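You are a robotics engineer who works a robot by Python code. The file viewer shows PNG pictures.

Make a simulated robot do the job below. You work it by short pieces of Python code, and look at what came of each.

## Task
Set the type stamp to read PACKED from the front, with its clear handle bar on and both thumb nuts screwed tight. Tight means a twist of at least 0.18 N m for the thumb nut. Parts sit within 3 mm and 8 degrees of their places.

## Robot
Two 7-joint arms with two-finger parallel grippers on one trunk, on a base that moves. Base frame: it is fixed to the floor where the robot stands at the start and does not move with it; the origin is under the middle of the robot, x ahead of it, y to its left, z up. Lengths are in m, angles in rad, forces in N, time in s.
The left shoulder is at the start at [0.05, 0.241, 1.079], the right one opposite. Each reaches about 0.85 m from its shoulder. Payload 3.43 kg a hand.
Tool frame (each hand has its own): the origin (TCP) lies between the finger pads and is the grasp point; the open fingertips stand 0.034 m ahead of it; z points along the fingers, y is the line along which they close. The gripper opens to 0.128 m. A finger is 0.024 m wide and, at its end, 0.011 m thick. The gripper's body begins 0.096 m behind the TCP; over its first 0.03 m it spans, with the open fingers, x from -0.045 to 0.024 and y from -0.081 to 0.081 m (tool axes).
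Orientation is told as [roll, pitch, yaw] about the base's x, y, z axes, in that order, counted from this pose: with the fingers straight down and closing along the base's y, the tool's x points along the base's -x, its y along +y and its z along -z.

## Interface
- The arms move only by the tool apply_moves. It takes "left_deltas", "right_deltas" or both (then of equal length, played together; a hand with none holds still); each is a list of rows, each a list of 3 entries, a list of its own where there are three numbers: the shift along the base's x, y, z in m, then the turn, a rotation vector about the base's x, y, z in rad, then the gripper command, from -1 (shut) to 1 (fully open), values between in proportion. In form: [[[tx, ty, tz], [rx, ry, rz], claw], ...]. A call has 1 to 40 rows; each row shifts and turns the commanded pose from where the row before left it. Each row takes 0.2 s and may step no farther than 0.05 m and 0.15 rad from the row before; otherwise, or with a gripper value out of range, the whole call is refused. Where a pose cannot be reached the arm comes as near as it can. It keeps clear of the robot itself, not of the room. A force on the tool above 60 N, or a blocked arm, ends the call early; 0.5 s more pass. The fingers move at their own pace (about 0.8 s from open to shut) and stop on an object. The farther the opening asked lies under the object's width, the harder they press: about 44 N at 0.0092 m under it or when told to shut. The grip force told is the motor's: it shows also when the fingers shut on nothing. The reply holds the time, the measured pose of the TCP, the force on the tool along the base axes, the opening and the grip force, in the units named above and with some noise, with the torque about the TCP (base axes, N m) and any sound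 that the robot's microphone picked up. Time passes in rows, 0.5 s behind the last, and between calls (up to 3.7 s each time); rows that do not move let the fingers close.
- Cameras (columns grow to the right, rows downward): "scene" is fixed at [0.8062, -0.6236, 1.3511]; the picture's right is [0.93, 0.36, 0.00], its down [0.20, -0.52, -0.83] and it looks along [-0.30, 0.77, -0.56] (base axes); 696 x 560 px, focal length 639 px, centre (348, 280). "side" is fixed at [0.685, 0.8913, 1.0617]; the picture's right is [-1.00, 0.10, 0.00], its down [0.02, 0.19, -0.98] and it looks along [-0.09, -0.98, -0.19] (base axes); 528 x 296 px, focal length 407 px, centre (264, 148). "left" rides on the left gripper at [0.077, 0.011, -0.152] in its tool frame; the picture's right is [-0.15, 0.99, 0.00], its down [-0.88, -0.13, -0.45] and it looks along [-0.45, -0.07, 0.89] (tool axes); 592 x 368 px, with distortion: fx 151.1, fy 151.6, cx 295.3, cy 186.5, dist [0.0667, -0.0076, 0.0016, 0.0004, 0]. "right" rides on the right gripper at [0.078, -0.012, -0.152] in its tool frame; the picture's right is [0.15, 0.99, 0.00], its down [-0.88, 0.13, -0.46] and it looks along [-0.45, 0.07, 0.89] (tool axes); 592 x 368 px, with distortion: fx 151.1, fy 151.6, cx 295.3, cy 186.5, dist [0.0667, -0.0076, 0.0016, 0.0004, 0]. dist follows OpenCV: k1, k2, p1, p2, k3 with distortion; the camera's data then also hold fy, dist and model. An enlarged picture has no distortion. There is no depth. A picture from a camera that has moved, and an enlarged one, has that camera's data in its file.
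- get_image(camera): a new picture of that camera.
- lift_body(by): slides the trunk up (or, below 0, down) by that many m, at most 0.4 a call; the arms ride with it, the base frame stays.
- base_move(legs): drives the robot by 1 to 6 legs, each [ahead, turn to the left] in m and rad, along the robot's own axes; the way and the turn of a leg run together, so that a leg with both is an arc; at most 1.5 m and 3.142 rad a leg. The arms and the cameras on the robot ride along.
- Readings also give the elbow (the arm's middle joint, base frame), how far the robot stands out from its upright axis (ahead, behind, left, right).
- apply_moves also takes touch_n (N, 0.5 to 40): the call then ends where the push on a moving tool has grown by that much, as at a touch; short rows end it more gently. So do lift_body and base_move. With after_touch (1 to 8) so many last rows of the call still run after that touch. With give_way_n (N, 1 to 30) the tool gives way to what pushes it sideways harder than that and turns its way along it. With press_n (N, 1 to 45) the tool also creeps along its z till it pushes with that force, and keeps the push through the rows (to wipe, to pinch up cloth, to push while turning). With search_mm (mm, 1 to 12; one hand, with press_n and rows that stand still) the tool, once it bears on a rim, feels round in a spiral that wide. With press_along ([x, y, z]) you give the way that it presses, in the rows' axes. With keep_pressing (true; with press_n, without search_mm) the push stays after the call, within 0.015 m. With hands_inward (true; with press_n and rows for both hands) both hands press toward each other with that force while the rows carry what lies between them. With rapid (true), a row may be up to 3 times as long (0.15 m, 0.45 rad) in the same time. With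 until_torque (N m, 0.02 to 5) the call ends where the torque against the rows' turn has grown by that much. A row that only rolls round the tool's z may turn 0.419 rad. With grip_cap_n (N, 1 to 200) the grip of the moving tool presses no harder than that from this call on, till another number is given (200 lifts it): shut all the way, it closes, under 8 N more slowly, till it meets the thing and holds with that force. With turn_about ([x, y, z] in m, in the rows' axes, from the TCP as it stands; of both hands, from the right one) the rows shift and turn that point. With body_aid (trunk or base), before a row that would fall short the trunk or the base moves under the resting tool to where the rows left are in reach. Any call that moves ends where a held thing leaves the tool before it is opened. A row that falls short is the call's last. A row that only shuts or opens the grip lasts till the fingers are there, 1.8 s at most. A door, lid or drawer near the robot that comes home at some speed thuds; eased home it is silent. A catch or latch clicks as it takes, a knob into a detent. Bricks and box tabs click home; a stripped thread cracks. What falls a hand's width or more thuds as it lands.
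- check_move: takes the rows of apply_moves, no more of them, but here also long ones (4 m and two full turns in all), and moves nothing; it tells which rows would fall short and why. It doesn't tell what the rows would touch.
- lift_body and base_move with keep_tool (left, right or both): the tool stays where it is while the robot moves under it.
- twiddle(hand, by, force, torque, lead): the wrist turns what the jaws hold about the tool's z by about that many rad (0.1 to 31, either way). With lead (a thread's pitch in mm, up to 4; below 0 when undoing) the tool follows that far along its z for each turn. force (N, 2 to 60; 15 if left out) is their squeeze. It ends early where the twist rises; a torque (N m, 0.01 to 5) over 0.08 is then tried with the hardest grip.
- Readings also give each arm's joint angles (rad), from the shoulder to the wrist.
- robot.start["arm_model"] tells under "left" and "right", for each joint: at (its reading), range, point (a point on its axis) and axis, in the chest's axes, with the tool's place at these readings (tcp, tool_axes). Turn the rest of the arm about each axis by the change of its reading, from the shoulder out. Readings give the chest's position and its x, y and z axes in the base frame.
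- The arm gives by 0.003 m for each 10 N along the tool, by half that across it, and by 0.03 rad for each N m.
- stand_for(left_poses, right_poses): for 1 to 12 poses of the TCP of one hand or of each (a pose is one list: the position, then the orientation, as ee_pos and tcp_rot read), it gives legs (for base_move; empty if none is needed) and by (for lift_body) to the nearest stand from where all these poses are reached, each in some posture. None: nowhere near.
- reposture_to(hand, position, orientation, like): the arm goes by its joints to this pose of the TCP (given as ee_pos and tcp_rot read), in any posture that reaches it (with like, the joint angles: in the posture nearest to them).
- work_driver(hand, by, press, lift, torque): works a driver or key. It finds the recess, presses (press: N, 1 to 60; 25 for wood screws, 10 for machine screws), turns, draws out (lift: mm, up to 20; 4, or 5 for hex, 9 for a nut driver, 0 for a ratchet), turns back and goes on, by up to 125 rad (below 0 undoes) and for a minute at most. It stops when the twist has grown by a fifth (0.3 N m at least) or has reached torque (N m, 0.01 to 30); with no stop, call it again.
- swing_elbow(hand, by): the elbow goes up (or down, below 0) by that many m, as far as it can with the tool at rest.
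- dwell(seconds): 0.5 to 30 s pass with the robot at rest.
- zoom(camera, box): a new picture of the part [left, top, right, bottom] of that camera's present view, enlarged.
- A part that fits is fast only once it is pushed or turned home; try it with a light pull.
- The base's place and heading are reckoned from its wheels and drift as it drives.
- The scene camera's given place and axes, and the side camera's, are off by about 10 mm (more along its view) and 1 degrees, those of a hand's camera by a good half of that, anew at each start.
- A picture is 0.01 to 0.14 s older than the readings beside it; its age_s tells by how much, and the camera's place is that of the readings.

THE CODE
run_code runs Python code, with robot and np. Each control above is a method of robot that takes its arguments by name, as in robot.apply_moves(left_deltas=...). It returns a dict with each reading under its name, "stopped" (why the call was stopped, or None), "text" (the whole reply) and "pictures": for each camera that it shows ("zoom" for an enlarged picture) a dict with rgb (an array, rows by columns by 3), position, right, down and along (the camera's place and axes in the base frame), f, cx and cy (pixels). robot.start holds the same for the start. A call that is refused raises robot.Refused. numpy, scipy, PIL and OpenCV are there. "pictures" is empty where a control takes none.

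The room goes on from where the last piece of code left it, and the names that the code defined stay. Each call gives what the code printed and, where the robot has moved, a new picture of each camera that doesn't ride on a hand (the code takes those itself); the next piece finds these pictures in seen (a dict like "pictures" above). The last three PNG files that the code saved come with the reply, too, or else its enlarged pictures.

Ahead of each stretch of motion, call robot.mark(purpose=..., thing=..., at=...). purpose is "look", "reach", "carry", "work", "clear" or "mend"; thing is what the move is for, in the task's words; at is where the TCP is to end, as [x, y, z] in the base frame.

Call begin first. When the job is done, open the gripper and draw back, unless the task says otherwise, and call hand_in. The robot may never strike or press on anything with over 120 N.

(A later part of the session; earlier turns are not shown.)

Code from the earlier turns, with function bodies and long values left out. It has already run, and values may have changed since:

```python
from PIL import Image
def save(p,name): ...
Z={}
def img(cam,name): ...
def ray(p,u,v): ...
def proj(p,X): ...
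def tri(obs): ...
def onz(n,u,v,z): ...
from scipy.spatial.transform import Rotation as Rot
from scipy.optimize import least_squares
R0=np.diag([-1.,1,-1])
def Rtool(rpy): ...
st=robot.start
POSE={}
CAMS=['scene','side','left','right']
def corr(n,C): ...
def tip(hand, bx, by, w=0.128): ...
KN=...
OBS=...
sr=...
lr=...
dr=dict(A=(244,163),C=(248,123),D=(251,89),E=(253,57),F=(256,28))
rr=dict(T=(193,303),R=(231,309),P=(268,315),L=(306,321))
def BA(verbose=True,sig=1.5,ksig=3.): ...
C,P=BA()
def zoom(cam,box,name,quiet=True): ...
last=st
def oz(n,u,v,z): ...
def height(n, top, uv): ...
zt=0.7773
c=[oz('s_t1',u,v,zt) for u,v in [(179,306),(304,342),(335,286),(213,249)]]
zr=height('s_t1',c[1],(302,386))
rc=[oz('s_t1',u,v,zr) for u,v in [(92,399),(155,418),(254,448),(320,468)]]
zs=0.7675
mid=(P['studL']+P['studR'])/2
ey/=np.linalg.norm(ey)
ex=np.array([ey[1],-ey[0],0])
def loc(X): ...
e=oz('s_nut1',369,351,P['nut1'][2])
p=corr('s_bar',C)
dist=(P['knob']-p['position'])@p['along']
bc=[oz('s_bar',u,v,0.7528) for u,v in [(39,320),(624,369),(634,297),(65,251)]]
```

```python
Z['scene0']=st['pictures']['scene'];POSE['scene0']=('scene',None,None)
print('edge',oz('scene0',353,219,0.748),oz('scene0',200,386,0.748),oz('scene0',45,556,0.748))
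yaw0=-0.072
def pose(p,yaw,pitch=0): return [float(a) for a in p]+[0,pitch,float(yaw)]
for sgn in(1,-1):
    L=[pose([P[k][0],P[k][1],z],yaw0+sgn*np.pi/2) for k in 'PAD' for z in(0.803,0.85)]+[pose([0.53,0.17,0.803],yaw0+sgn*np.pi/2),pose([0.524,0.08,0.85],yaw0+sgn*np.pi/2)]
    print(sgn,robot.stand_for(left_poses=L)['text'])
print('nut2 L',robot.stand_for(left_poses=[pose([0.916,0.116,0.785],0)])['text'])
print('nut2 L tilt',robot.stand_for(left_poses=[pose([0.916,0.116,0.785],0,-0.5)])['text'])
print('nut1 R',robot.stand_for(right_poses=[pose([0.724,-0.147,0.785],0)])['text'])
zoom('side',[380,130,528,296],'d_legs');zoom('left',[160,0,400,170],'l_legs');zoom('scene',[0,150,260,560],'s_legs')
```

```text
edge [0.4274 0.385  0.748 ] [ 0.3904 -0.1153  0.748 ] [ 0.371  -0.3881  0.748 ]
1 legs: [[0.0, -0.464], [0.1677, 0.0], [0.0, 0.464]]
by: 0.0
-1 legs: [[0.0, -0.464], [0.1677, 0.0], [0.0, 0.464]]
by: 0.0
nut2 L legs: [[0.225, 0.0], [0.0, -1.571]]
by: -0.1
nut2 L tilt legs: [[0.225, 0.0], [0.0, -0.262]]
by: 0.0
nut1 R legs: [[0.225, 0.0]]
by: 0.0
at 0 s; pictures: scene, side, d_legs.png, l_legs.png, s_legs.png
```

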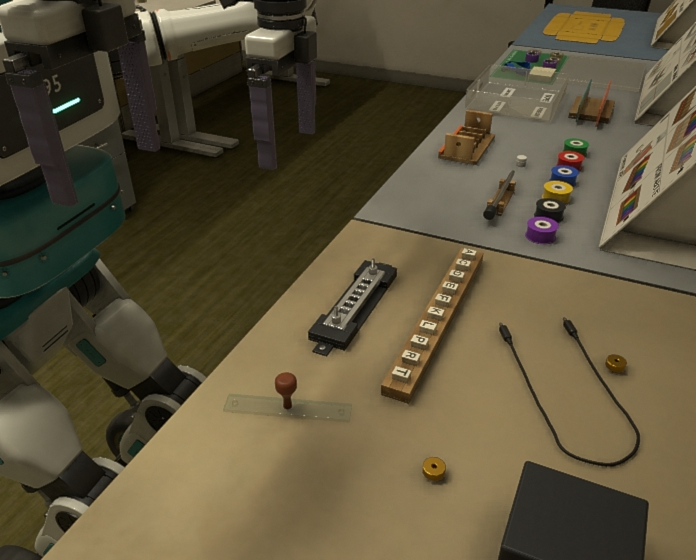

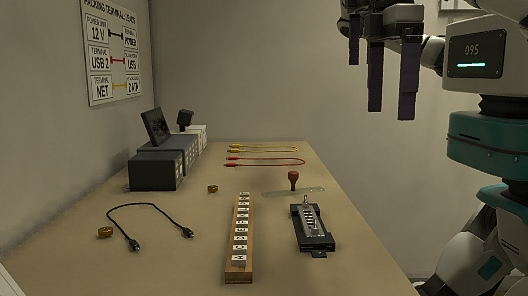

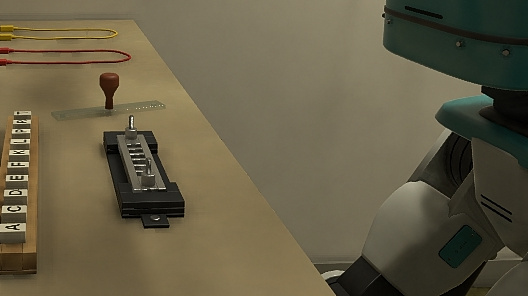

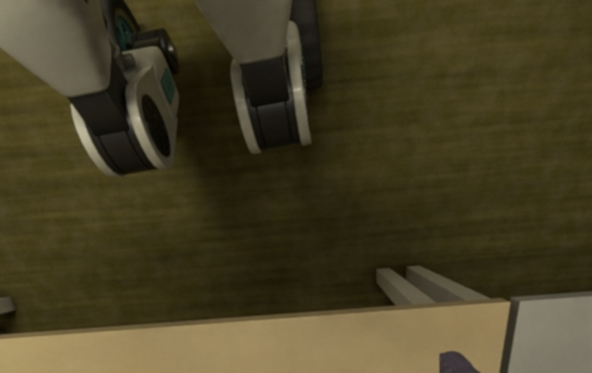

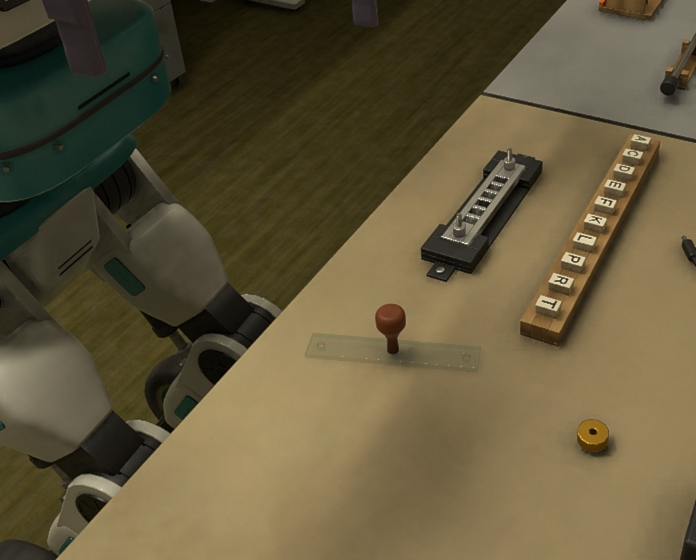

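```python
AM=st['arm_model']
def fk(hand,q):
    m=AM[hand];T=np.eye(4);pts=[]
    for a,p0,ax,qq in zip(m['at'],m['point'],m['axis'],q):
        ax=np.array(ax)/np.linalg.norm(ax);R=Rot.from_rotvec(ax*(qq-a)).as_matrix();M=np.eye(4);M[:3,:3]=R;M[:3,3]=np.array(p0)-R@p0
        pts.append(T[:3,:3]@p0+T[:3,3]);T=T@M
    return T[:3,:3]@m['tcp']+T[:3,3],T[:3,:3]@np.array(m['tool_axes']).T,pts
def ik(hand,pos,R,base=(0,0,0),cz=1.079,q0=None):
    Rb=Rot.from_euler('z',base[2]).as_matrix();pl=Rb.T@(np.array(pos)-[base[0],base[1],cz]);Rl=Rb.T@R
    m=AM[hand];rg=np.array(m['range']);q0=np.clip(np.array(m['at'] if q0 is None else q0),rg[:,0]+1e-3,rg[:,1]-1e-3)
    def f(q):
        p,Rr,_=fk(hand,q);return np.r_[(p-pl)*100,Rot.from_matrix(Rr@Rl.T).as_rotvec()*30,(q-q0)[:6]*0.05]
    s=least_squares(f,q0,bounds=(rg[:,0],rg[:,1]));p,Rr,pts=fk(hand,s.x)
    return s.x.round(2),round(np.linalg.norm(p-pl)*1000,1),(Rb@pts[3]+[base[0],base[1],cz]).round(2)
for sgn in(1,-1):
    for nm,p in [('P',[.652,.046,.803]),('A',[.67,.297,.803]),('A up',[.67,.297,.85]),('p1',[.53,.168,.803]),('p6',[.524,.083,.85])]:
        print(sgn,nm,ik('left',p,Rtool([0,0,yaw0+sgn*np.pi/2]),base=(0.15,0,0)))
for nm,p in [('knob',[.521,-.111,.815]),('mid',[.527,.126,.87]),('nut1',[.724,-.147,.785]),('studR',[.5225,.056,.83])]:
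    print(nm,ik('right',p,Rtool([0,0,0]),base=(0.15,0,0)))
for b in [(0.15,0,-0.5),(0.15,0,-0.7),(0.2,0,-0.35),(0.2,0,-0.45)]:
    print(b,ik('left',[.916,.116,.785],Rtool([0,0,0]),base=b))
p=corr('d_legs',C)
for uv,y in [((384,40),0),((436,116),0),((436,116),0.12),((412,181),0.14),((380,205),0.12),((362,250),0.12),((444,130),-0.12)]:
    o,d=ray(p,*uv);print(uv,o+d*(y-o[1])/d[1])
```

```text
1 P (array([ 1.4 ,  0.27, -1.45,  1.39,  1.39, -1.62,  2.6 ]), np.float64(0.0), array([0.5 , 0.31, 1.03]))
1 A (array([ 1.34,  0.84, -1.36,  1.49,  1.42, -1.6 ,  2.13]), np.float64(0.0), array([0.42, 0.46, 1.03]))
1 A up (array([ 1.42,  0.84, -1.33,  1.5 ,  1.46, -1.7 ,  2.14]), np.float64(0.0), array([0.42, 0.46, 1.05]))
1 p1 (array([ 1.29,  0.79, -1.39,  2.09,  1.39, -1.65,  2.77]), np.float64(0.0), array([0.42, 0.45, 1.02]))
1 p6 (array([ 1.4 ,  0.51, -1.37,  2.01,  1.49, -1.74,  2.98]), np.float64(0.0), array([0.48, 0.38, 1.04]))
-1 P (array([ 1.4 ,  0.27, -1.45,  1.39,  1.39, -1.62, -0.54]), np.float64(0.0), array([0.5 , 0.31, 1.03]))
-1 A (array([ 1.34,  0.84, -1.36,  1.49,  1.42, -1.6 , -1.01]), np.float64(0.0), array([0.42, 0.46, 1.03]))
-1 A up (array([ 1.42,  0.84, -1.33,  1.5 ,  1.46, -1.7 , -1.  ]), np.float64(0.0), array([0.42, 0.46, 1.05]))
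-1 p1 (array([ 1.29,  0.79, -1.39,  2.09,  1.39, -1.65, -0.37]), np.float64(0.0), array([0.42, 0.45, 1.02]))
-1 p6 (array([ 1.4 ,  0.51, -1.37,  2.01,  1.49, -1.74, -0.16]), np.float64(0.0), array([0.48, 0.38, 1.04]))
knob (array([ 1.51,  0.62, -1.6 ,  2.06, -1.65,  1.54, -1.7 ]), np.float64(0.0), array([ 0.46, -0.41,  1.06]))
mid (array([ 1.67, -0.15, -1.59,  1.4 , -1.46,  1.55, -1.59]), np.float64(0.0), array([ 0.5 , -0.17,  1.11]))
nut1 (array([ 1.5 ,  0.38, -1.65,  1.14, -1.58,  1.45, -2.38]), np.float64(0.0), array([ 0.49, -0.34,  1.06]))
studR (array([ 1.58,  0.07, -1.62,  1.67, -1.57,  1.52, -1.54]), np.float64(0.0), array([ 0.51, -0.24,  1.08]))
(0.15, 0, -0.5) (array([ 1.46,  0.45, -1.44,  0.13,  1.48, -1.48,  0.19]), np.float64(1.3), array([0.62, 0.15, 1.05]))
(0.15, 0, -0.7) (array([ 1.34,  1.03, -1.36,  0.81,  1.47, -1.5 ,  0.48]), np.float64(0.0), array([0.64, 0.24, 1.04]))
(0.2, 0, -0.35) (array([ 1.43,  0.47, -1.42,  0.57,  1.43, -1.51,  0.45]), np.float64(0.0), array([0.64, 0.23, 1.04]))
(0.2, 0, -0.45) (array([ 1.39,  0.71, -1.39,  0.83,  1.43, -1.52,  0.56]), np.float64(0.0), array([0.65, 0.26, 1.04]))
(384, 40) [0.1865 0.     0.8672]
(436, 116) [0.1066 0.     0.7637]
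(436, 116) [0.1867 0.12   0.8034]
(412, 181) [0.221  0.14   0.7353]
(380, 205) [0.2444 0.12   0.6989]
(362, 250) [0.2618 0.12   0.6441]
(444, 130) [ 0.0117 -0.12    0.7016]
at 0 s; pictures: none, as the robot has not moved
```

```python
zoom('side',[425,175,528,296],'d_legs2');zoom('right',[230,0,480,110],'r_legs');zoom('scene',[20,230,220,440],'s_legs2')
```

```text
at 0 s; pictures: d_legs2.png, r_legs.png, s_legs2.png
```

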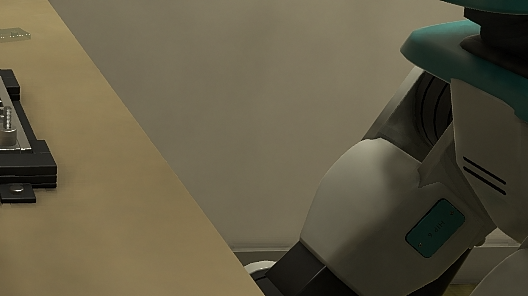

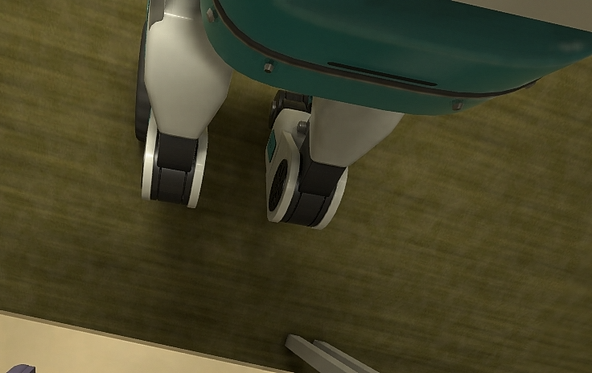

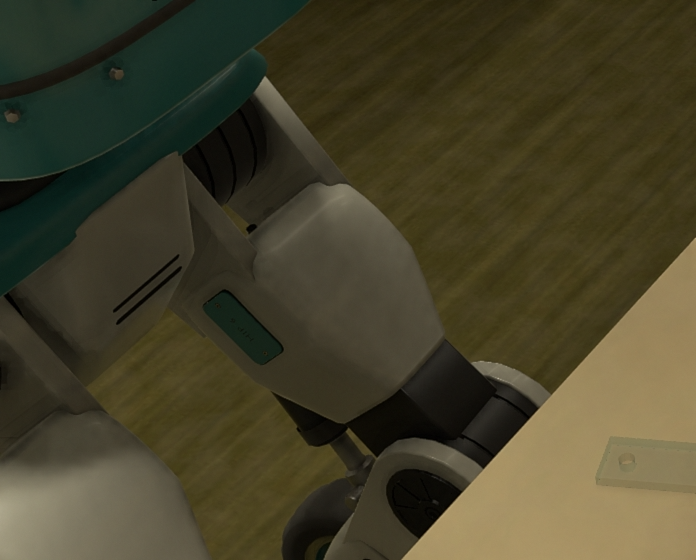

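```python
def tric(obs):
    A=np.zeros((3,3));b=np.zeros(3);R=[]
    for n,u,v in obs:
        o,d=ray(corr(n,C),u,v);M=np.eye(3)-np.outer(d,d);A+=M;b+=M@o;R.append((o,M))
    X=np.linalg.solve(A,b);return X,[round(float(np.linalg.norm(M@(X-o)))*1000,1) for o,M in R]
print(tric([('s_legs2',444,338),('r_legs',347,166),('l_legs',287,56)]))
print(tric([('s_legs2',402,390),('r_legs',312,161),('l_legs',240,63)]))
p=corr('d_legs2',C)
for uv in [(400,50),(412,68),(362,140),(322,180),(300,240)]:
    o,d=ray(p,*uv);print(uv,o+d*(-0.14-o[1])/d[1])
print(tric([('r_legs',290,335),('l_legs',385,270)]))
```

```text
(array([0.1031, 0.162 , 0.4777]), [5.0, 3.4, 4.0])
(array([0.1061, 0.0977, 0.4829]), [1.2, 2.8, 2.0])
(400, 50) [ 0.015  -0.14    0.7164]
(412, 68) [-0.0012 -0.14    0.6949]
(362, 140) [ 0.0501 -0.14    0.612 ]
(322, 180) [ 0.0935 -0.14    0.566 ]
(300, 240) [ 0.114  -0.14    0.4937]
(array([ 0.4751,  0.3518, -0.0637]), [1.2, 1.2])
at 0 s; pictures: none, as the robot has not moved
```

```python
def show(r):
    global last
    last=r
    print('t',r['time'],'stopped',r['stopped'])
    for h in('left','right'):
        print(h,np.array(r[h+'_ee_pos']),np.array(r[h+'_tcp_rot']),'F',r[h+'_wrist_force'],'T',r[h+'_ft_torque'],'w',r[h+'_width'],'g',r[h+'_gripper_force'])
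    return r
robot.mark(purpose='reach',thing='type P',at=[0.542,0.179,1.008])
r=show(robot.base_move(legs=[[0.14,0.0]]));print(r['text'])
```

```text
t 1.6 stopped None
left [0.5459 0.1787 1.009 ] [-0.002  0.001  0.001] F [0.3, 0.9, -0.8] T [0.02, 0.03, 0.04] w 0.1279 g 0.0
right [ 0.4913 -0.1366  1.101 ] [ 0.002  0.002 -0.002] F [-0.4, -0.1, -0.2] T [0.01, 0.01, 0.03] w 0.1283 g 0.0
time: 1.6
left_ee_pos: [0.5459, 0.1787, 1.009]
left_tcp_rot: [-0.002, 0.001, 0.001]
left_wrist_force: [0.3, 0.9, -0.8]
left_ft_torque: [0.02, 0.03, 0.04]
left_width: 0.1279
left_gripper_force: 0.0
left_joint angles: [1.674, 0.703, -1.145, 1.871, 1.81, -2.011, 1.241]
left_elbow: [0.4394, 0.4263, 1.1093]
right_ee_pos: [0.4913, -0.1366, 1.101]
right_tcp_rot: [0.002, 0.002, -0.002]
right_wrist_force: [-0.4, -0.1, -0.2]
right_ft_torque: [0.01, 0.01, 0.03]
right_width: 0.1283
right_gripper_force: 0.0
right_joint angles: [2.012, 0.593, -1.227, 1.819, -1.019, 2.011, -1.724]
right_elbow: [0.4312, -0.398, 1.1982]
trunk travel left (down, up): [-0.25, 0.151]
robot x, y, heading: [0.1414, -0.0019, 0.001]
stands out: [0.448, 0.28, 0.497, 0.465]
chest position: [0.1442, 0.0005, 1.0797]
chest axes: [[1.0, -0.0014, -0.0005], [0.0014, 1.0, 0.0], [0.0005, 0.0, 1.0]]
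at 2 s; pictures: scene, side
```

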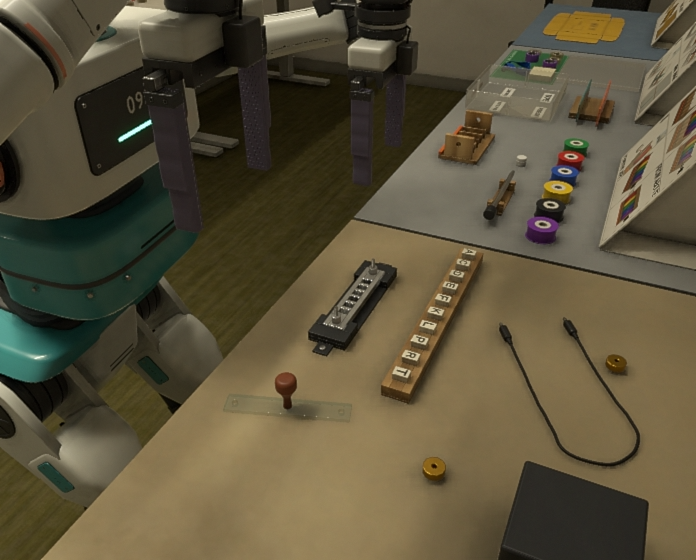

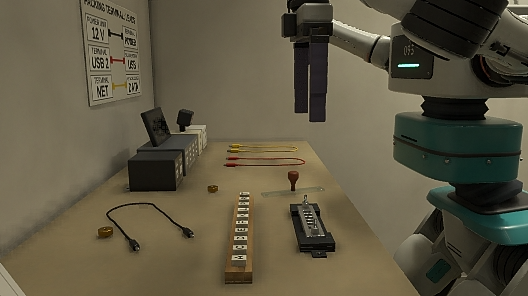

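```python
def zoomat(cam,X,half,name):
    # enlarged picture centred on the base-frame point X
    if cam in('scene','side'): p=st['pictures'][cam]
    else: p=robot.get_image(camera=cam)['pictures'][cam]
    u,v=proj(p,X);H,W=p['rgb'].shape[:2]
    if 'dist' in p:
        x=(u-p['cx'])/p['f'];y=(v-p['cy'])/p['fy'];r2=x*x+y*y;k=1+p['dist'][0]*r2+p['dist'][1]*r2*r2
        u=p['cx']+p['f']*x*k;v=p['cy']+p['fy']*y*k
    hv=half*H/W
    u=min(max(u,half),W-half);v=min(max(v,hv),H-hv)
    return zoom(cam,[int(round(u-half)),int(round(v-hv)),int(round(u+half)),int(round(v+hv))],name)
p=zoomat('left',mid,70,'l1_hold');print({a:b for a,b in p.items() if a!='rgb'})
zoom('scene',[320,110,440,206],'s1_lf');zoom('side',[266,80,354,130],'d1_f')
```

```text
{'position': array([0.4687, 0.1907, 1.1604]), 'right': array([ 0.1474,  0.9891, -0.0012]), 'down': array([ 0.8817, -0.1309,  0.4533]), 'along': array([ 0.4482, -0.0679, -0.8913]), 'f': 650.3, 'cx': 392.4, 'cy': 375.9, 'age_s': 0.023}
at 2 s; pictures: l1_hold.png, s1_lf.png, d1_f.png
```

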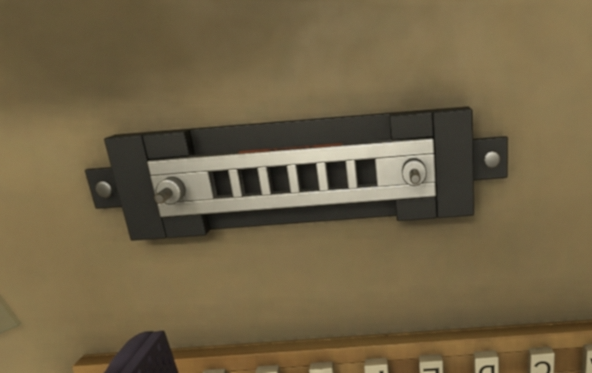

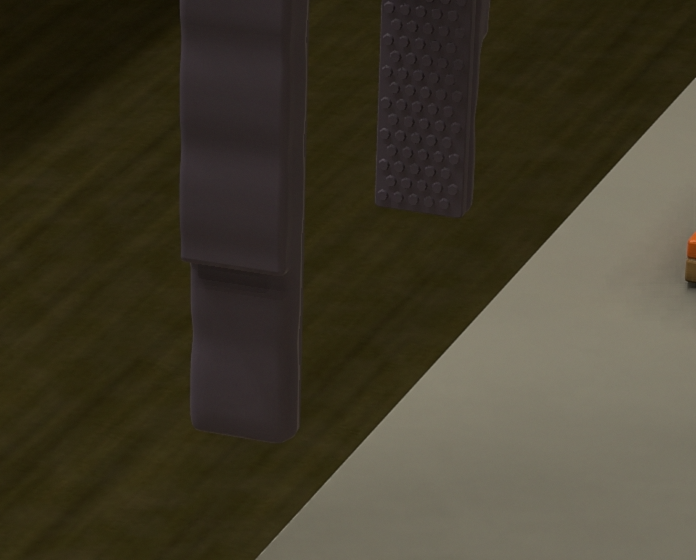

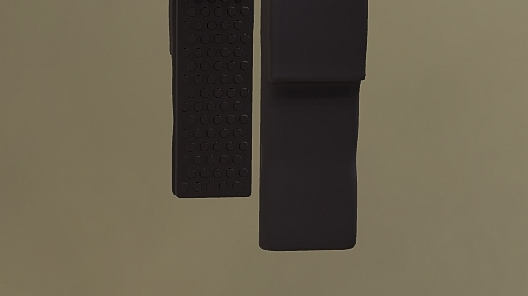

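```python
def tipat(r,hand,tx,ty,w=None):
    w=r[hand+'_width'] if w is None else w
    return np.array(r[hand+'_ee_pos'])+Rtool(r[hand+'_tcp_rot'])@np.array([tx*0.0115,ty*w/2,0.034])
r1=last
for n,uv,X in [('s1_lf',(375,206),tipat(r1,'left',1,1)),('s1_lf',(464,218),tipat(r1,'left',-1,1)),('s1_lf',(298,428),tipat(r1,'left',-1,-1)),('d1_f',(180,197),tipat(r1,'left',-1,-1)),('d1_f',(251,196),tipat(r1,'left',1,-1))]:
    print(n,uv,proj(corr(n,C),X).round(1))
new={'st--':(148,161),'st-+':(433,139),'st++':(436,196),'st+-':(159,216),'cr--':(105,138),'cr-+':(471,108),'cr++':(473,215),'cr+-':(131,240),'rivL':(492,159),'rivR':(104,189),'studL':(415,179),'studR':(160,198)}
for k,uv in new.items(): print(k,uv,proj(corr('l1_hold',C),P[k]).round(1))
for i in range(3):
    g=robot.get_image(camera='left');print(g['pictures']['left']['position'],g.get('left_ee_pos'),g.keys())
```

```text
s1_lf (375, 206) [382.2 197.7]
s1_lf (464, 218) [466.6 209.5]
s1_lf (298, 428) [308.6 415.9]
d1_f (180, 197) [173.3 190.4]
d1_f (251, 196) [245.2 189.3]
st-- (148, 161) [145.2 159.6]
st-+ (433, 139) [429.3 136.9]
st++ (436, 196) [432.7 193.5]
st+- (159, 216) [158.2 216.3]
cr-- (105, 138) [101.5 136.6]
cr-+ (471, 108) [467.  106.8]
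cr++ (473, 215) [471.2 212.8]
cr+- (131, 240) [128.7 238.9]
rivL (492, 159) [488.7 156.9]
rivR (104, 189) [100.7 187.7]
studL (415, 179) [411.8 175.6]
studR (160, 198) [156.5 195.7]
[0.4687 0.1907 1.1604] None dict_keys(['stopped', 'text', 'taken', 'pictures'])
[0.4687 0.1907 1.1604] None dict_keys(['stopped', 'text', 'taken', 'pictures'])
[0.4687 0.1907 1.1604] None dict_keys(['stopped', 'text', 'taken', 'pictures'])
at 2 s; pictures: none, as the robot has not moved
```

```python
from scipy.interpolate import PchipInterpolator
GR={'left':1.0,'right':1.0}
def claw(w): return float(np.clip(-1+2*w/0.128,-1,1))
def cur(hand): return np.array(last[hand+'_ee_pos']),Rtool(last[hand+'_tcp_rot'])
def Ryaw(y): return Rtool([0,0,y])
def plan(hand,pts,R=None,w=None,n=None,vmax=0.035,rmax=0.14,rspan=(0,1),gspan=(0,0.7),start=None,r=0.02):
    """rows along a polyline with rounded corners, eased at both ends"""
    p0,Rc=cur(hand) if start is None else start
    W=[p0]+[np.array(p,float) for p in pts]
    path=[W[0]]
    for i in range(1,len(W)-1):
        a=W[i-1]-W[i];b=W[i+1]-W[i];la=np.linalg.norm(a);lb=np.linalg.norm(b);rr=min(r,la*0.5,lb*0.5)
        A=W[i]+a/la*rr;B=W[i]+b/lb*rr
        for t in np.linspace(0,1,12): path.append((1-t)**2*A+2*t*(1-t)*W[i]+t*t*B)
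    path.append(W[-1]);path=np.array(path);s=np.r_[0,np.cumsum(np.linalg.norm(np.diff(path,axis=0),axis=1)+1e-9)]
    rv=np.zeros(3) if R is None else Rot.from_matrix(R@Rc.T).as_rotvec()
    g0=GR[hand];g1=g0 if w is None else claw(w)
    def ease(t,a=0.25):
        t=np.clip(t,0,1);v=1/(1-a)
        return np.where(t<a,v*t*t/(2*a),np.where(t>1-a,1-v*(1-t)**2/(2*a),v*(t-a/2)))
    for N in ([n] if n else range(2,41)):
        t=np.linspace(0,1,N+1);e=ease(t)*s[-1]
        Q=np.array([np.interp(e,s,path[:,k]) for k in range(3)]).T
        er=ease((t-rspan[0])/(rspan[1]-rspan[0]),0.15)
        dq=np.diff(Q,axis=0);dr=np.diff(er)
        if np.linalg.norm(dq,axis=1).max()<=vmax and dr.max()*np.linalg.norm(rv)<=rmax: break
    g=g0+(g1-g0)*np.clip((t[1:]-gspan[0])/(gspan[1]-gspan[0]),0,1)
    return [[dq[i].tolist(),(rv*dr[i]).tolist(),float(g[i])] for i in range(N)]
def run(hand,rows,**kw):
    r=robot.apply_moves(**{hand+'_deltas':rows},**kw);GR[hand]=rows[-1][2];show(r);return r
def go(hand,pts,R=None,w=None,kw={},**k): return run(hand,plan(hand,pts,R,w,**k),**kw)
yawT=yaw0-np.pi/2
rack_dir=(P['A']-P['T']);rack_dir[2]=0;rack_dir/=np.linalg.norm(rack_dir);print(np.arctan2(rack_dir[1],rack_dir[0])-np.pi/2)
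off=np.array([0.0015,0.002,0])
tgt=P['P']+off-0.0045*rack_dir;tgt[2]=0.832
rows=plan('left',[[tgt[0],tgt[1],0.87],tgt],Ryaw(yawT),0.036,rspan=(0,0.92),r=0.03)
print(len(rows),robot.check_move(left_deltas=rows)['text'])
robot.mark(purpose='reach',thing='type P',at=[tgt[0],tgt[1],0.8035])
r=run('left',rows);print(tgt,r['left_joint angles'],r['chest position'])
```

```text
-0.07150919616560025
16 every row is in reach
t 5.6 stopped None
left [0.6529 0.0443 0.8324] [-0.001 -0.005 -1.644] F [-0.1, 0.4, 1.0] T [-0.01, 0.01, 0.02] w 0.0512 g 0.0
right [ 0.4916 -0.1367  1.1012] [ 0.002  0.002 -0.002] F [-0.1, -0.2, 0.0] T [-0.01, 0.02, 0.03] w 0.1283 g 0.1
[0.6535 0.044  0.832 ] [1.555, 0.265, -1.573, 1.361, 1.559, -1.559, -0.548] [0.1444, 0.0009, 1.0753]
at 6 s; pictures: scene, side
```

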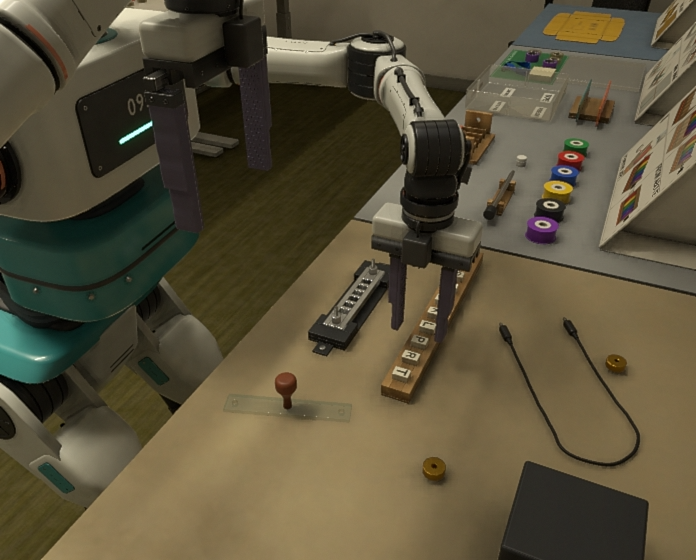

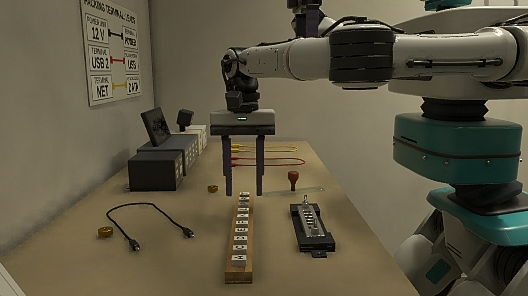

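```python
print([round(x[2],3) for x in rows])
r2=last
zoomat('left',P['P']+[0,0.01,0.01],50,'l2_P');zoomat('scene',P['P']+[0,0,0.015],58,'s2_P');zoomat('side',P['P']+[0,0,0.01],44,'d2_P')
for n in['l2_P','s2_P','d2_P']:
    print(n,[proj(corr(n,C),tipat(r2,'left',a,b)).round(0) for a in(1,-1) for b in(1,-1)],proj(corr(n,C),P['P']).round(0))
```

```text
[0.872, 0.743, 0.615, 0.487, 0.358, 0.23, 0.102, -0.027, -0.155, -0.283, -0.412, -0.438, -0.438, -0.438, -0.438, -0.438]
l2_P [array([402., 204.]), array([164., 237.]), array([412., 301.]), array([187., 331.])] [288. 226.]
s2_P [array([465., 228.]), array([258., 171.]), array([434., 286.]), array([223., 227.])] [340. 289.]
d2_P [array([203., 139.]), array([350., 138.]), array([207., 120.]), array([350., 118.])] [280. 187.]
at 6 s; pictures: l2_P.png, s2_P.png, d2_P.png
```

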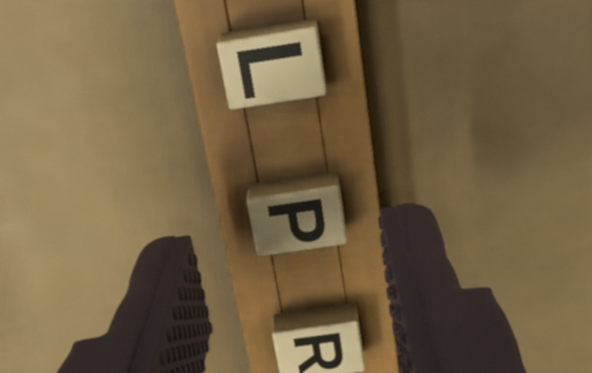

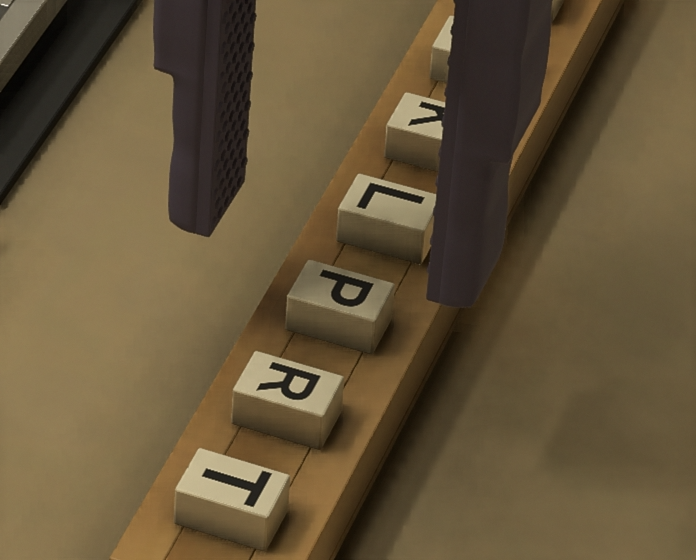

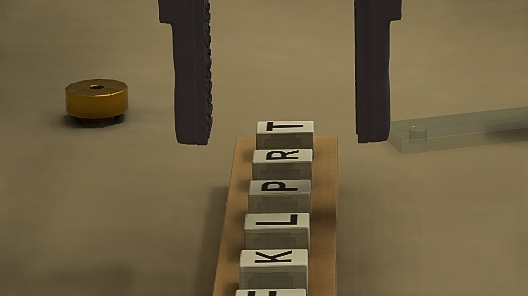

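```python
zoomat('left',P['P']+[0,0.01,0.01],50,'l2_P');zoomat('scene',P['P']+[0,0,0.015],58,'s2_P');zoomat('side',P['P']+[0,0,0.01],44,'d2_P')
for n in['l2_P','s2_P','d2_P']: print({a:b for a,b in Z[n].items() if a!='rgb'})
g=robot.get_image(camera='left');print(g['text'],g['taken'])
print(robot.check_move(left_deltas=[[[0,0,0],[0,0,0],GR['left']]]))
```

```text
{'position': array([0.6701, 0.1204, 0.9839]), 'right': array([ 0.9759, -0.2185, -0.0004]), 'down': array([-0.194 , -0.8671,  0.4588]), 'along': array([-0.1007, -0.4476, -0.8886]), 'f': 901.4, 'cx': 309.6, 'cy': 325.2, 'age_s': 0.035}
{'position': array([ 0.8062, -0.6236,  1.3511]), 'right': array([0.9318, 0.3629, 0.    ]), 'down': array([ 0.204 , -0.5238, -0.827 ]), 'along': array([-0.3002,  0.7706, -0.5622]), 'f': 3805.3, 'cx': -86.9, 'cy': -65.5, 'age_s': 0.123}
{'position': array([0.685 , 0.8913, 1.0617]), 'right': array([-0.9953,  0.0964,  0.    ]), 'down': array([ 0.0186,  0.1918, -0.9813]), 'along': array([-0.0946, -0.9767, -0.1927]), 'f': 2407.2, 'cx': 400.2, 'cy': -142.1, 'age_s': 0.108}
taken 
{'stopped': None, 'text': 'every row is in reach', 'every row is in reach': '', 'pictures': {}}
at 6 s; pictures: scene, side, l2_P.png, s2_P.png, d2_P.png
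```

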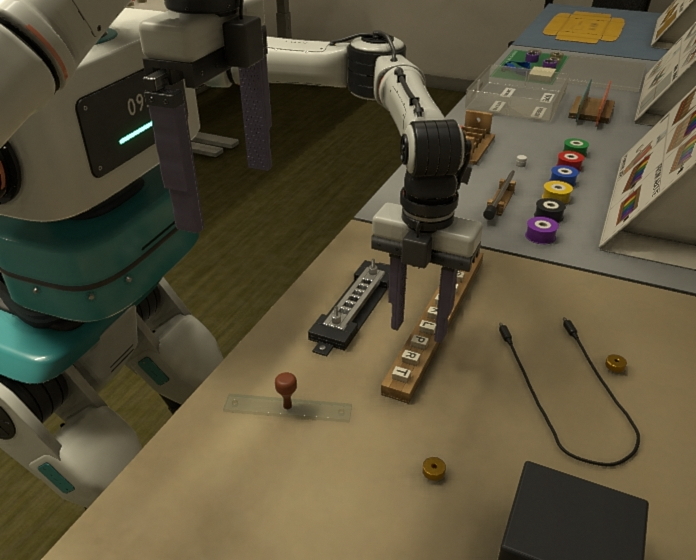

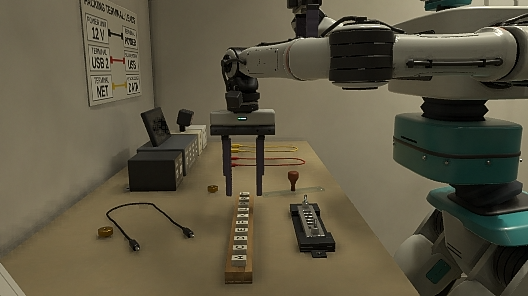

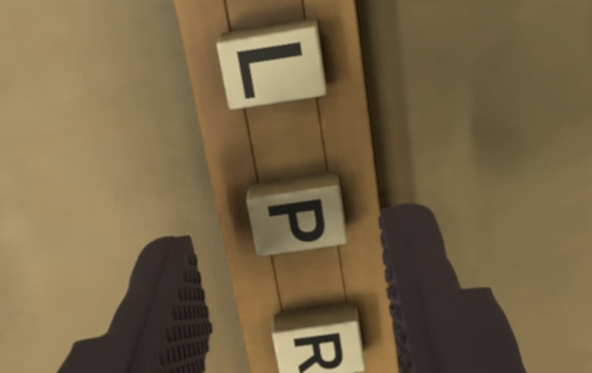

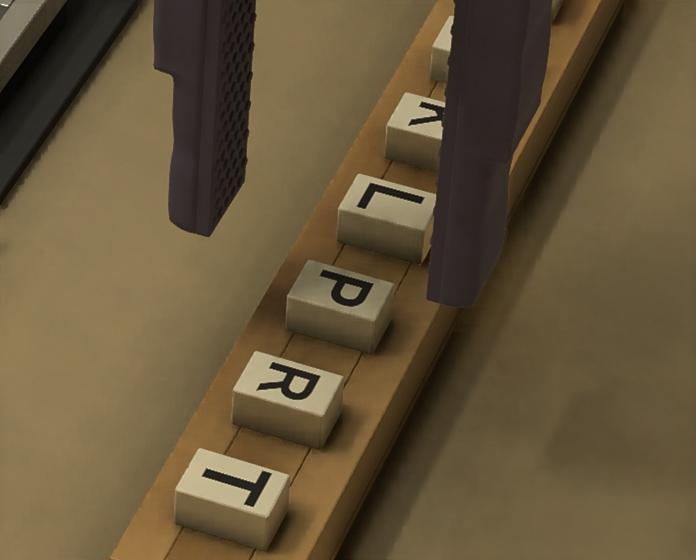

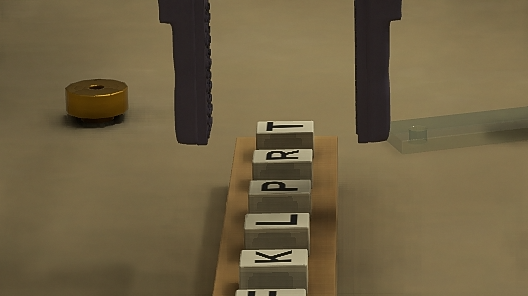

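```python
def camM(p):
    M=np.array([p['right'],p['down'],p['along']]).T;u,_,vt=np.linalg.svd(M);return u@vt
MOUNT={}
for h in('left','right'):
    p=st['pictures'][h];Rt=Rtool(st[h+'_tcp_rot']);MOUNT[h]=(Rt.T@(p['position']-np.array(st[h+'_ee_pos'])),Rt.T@camM(p));print(h,MOUNT[h])
def tcp_of(n,h=None):
    p=Z[n] if isinstance(n,str) else n;h=h or POSE[n][0];t,M=MOUNT[h];R=camM(p)@M.T;return np.array(p['position'])-R@t,R
def rpy(R): return Rot.from_matrix(R@R0.T).as_euler('xyz')
for n in['l0','l1_hold','l2_P']:
    t,R=tcp_of(n);print(n,t,rpy(R))
import cv2
def big(n,box,k=4,marks=(),lines=(),name='tmp'):
    im=np.asarray(Z[n]['rgb']).astype(np.uint8);x0,y0,x1,y1=box
    c=cv2.resize(im[y0:y1,x0:x1],None,fx=k,fy=k,interpolation=cv2.INTER_CUBIC).astype(float)
    lo,hi=np.percentile(c,0.5),np.percentile(c,99.8);c=(np.clip((c-lo)/(hi-lo),0,1)**0.75*255).astype(np.uint8).copy()
    f=lambda q:(int(round((q[0]-x0)*k*16)),int(round((q[1]-y0)*k*16)))
    for m in marks: cv2.circle(c,f(m),3*16,(255,0,0),1,cv2.LINE_AA,4)
    for a,b in lines: cv2.line(c,f(a),f(b),(0,255,0),1,cv2.LINE_AA,4)
    Image.fromarray(c).save(name+'.png')
big('l2_P',(130,150,450,373),3,marks=[(247,194),(339,183),(346,242),(256,255),(190,236),(381,209),(211,331)],name='a')
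big('s2_P',(160,150,490,430),3,marks=[(286,296),(371,319),(394,283),(309,260),(209,235),(244,180),(428,299)],name='b')
```

```text
left (array([ 0.0771,  0.011 , -0.1525]), array([[-0.1465, -0.8813, -0.4493],
       [ 0.9892, -0.1308, -0.0659],
       [-0.0006, -0.4541,  0.891 ]]))
right (array([ 0.0774, -0.0112, -0.1528]), array([[ 0.1481, -0.8787, -0.4537],
       [ 0.989 ,  0.1311,  0.069 ],
       [-0.0012, -0.4589,  0.8885]]))
l0 [0.4023 0.1787 1.0077] [-0.002 -0.001  0.002]
l1_hold [0.5456 0.1793 1.0078] [-0.0017  0.0011 -0.001 ]
l2_P [0.6531 0.0435 0.8318] [-0.0019 -0.0051 -1.6441]
at 6 s; pictures: a.png, b.png
```

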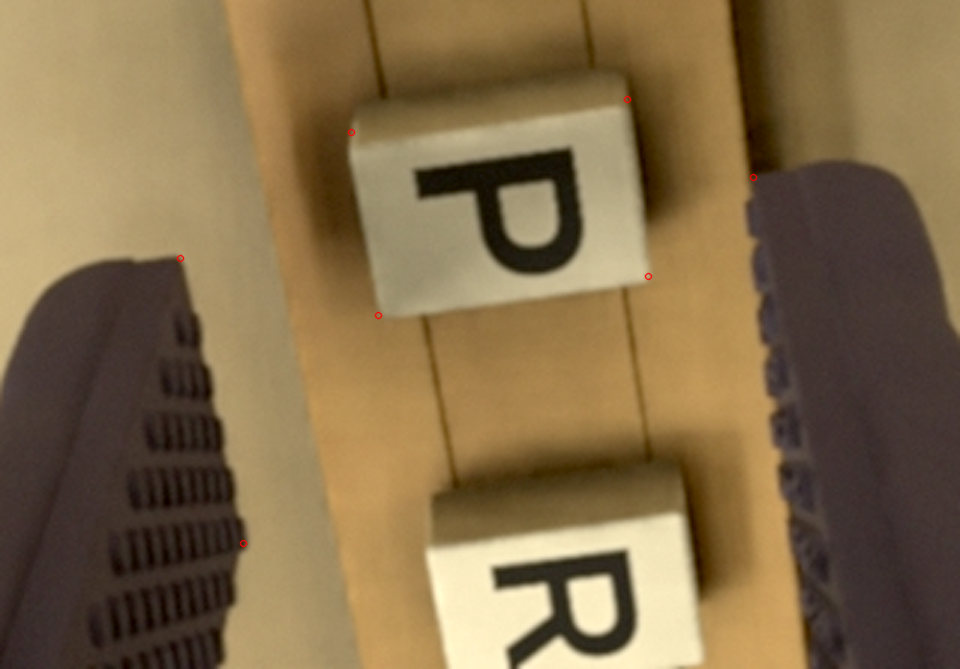

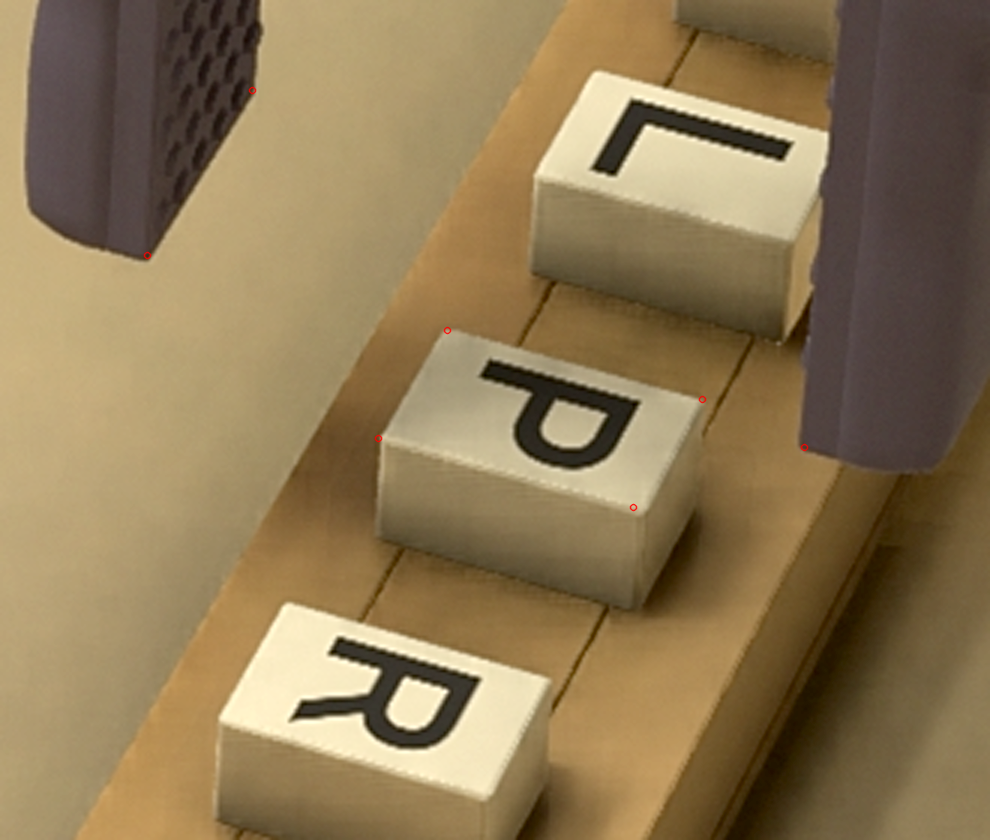

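```python
zoomat('left',mid*[1,1,0]+[0,0,0.77],90,'l2_hold');zoomat('left',P['F']+[0,0.005,0],90,'l2_rack');zoomat('right',mid*[1,1,0]+[0,0,0.77],55,'r2_hold')
```

```text
at 6 s; pictures: l2_hold.png, l2_rack.png, r2_hold.png
```

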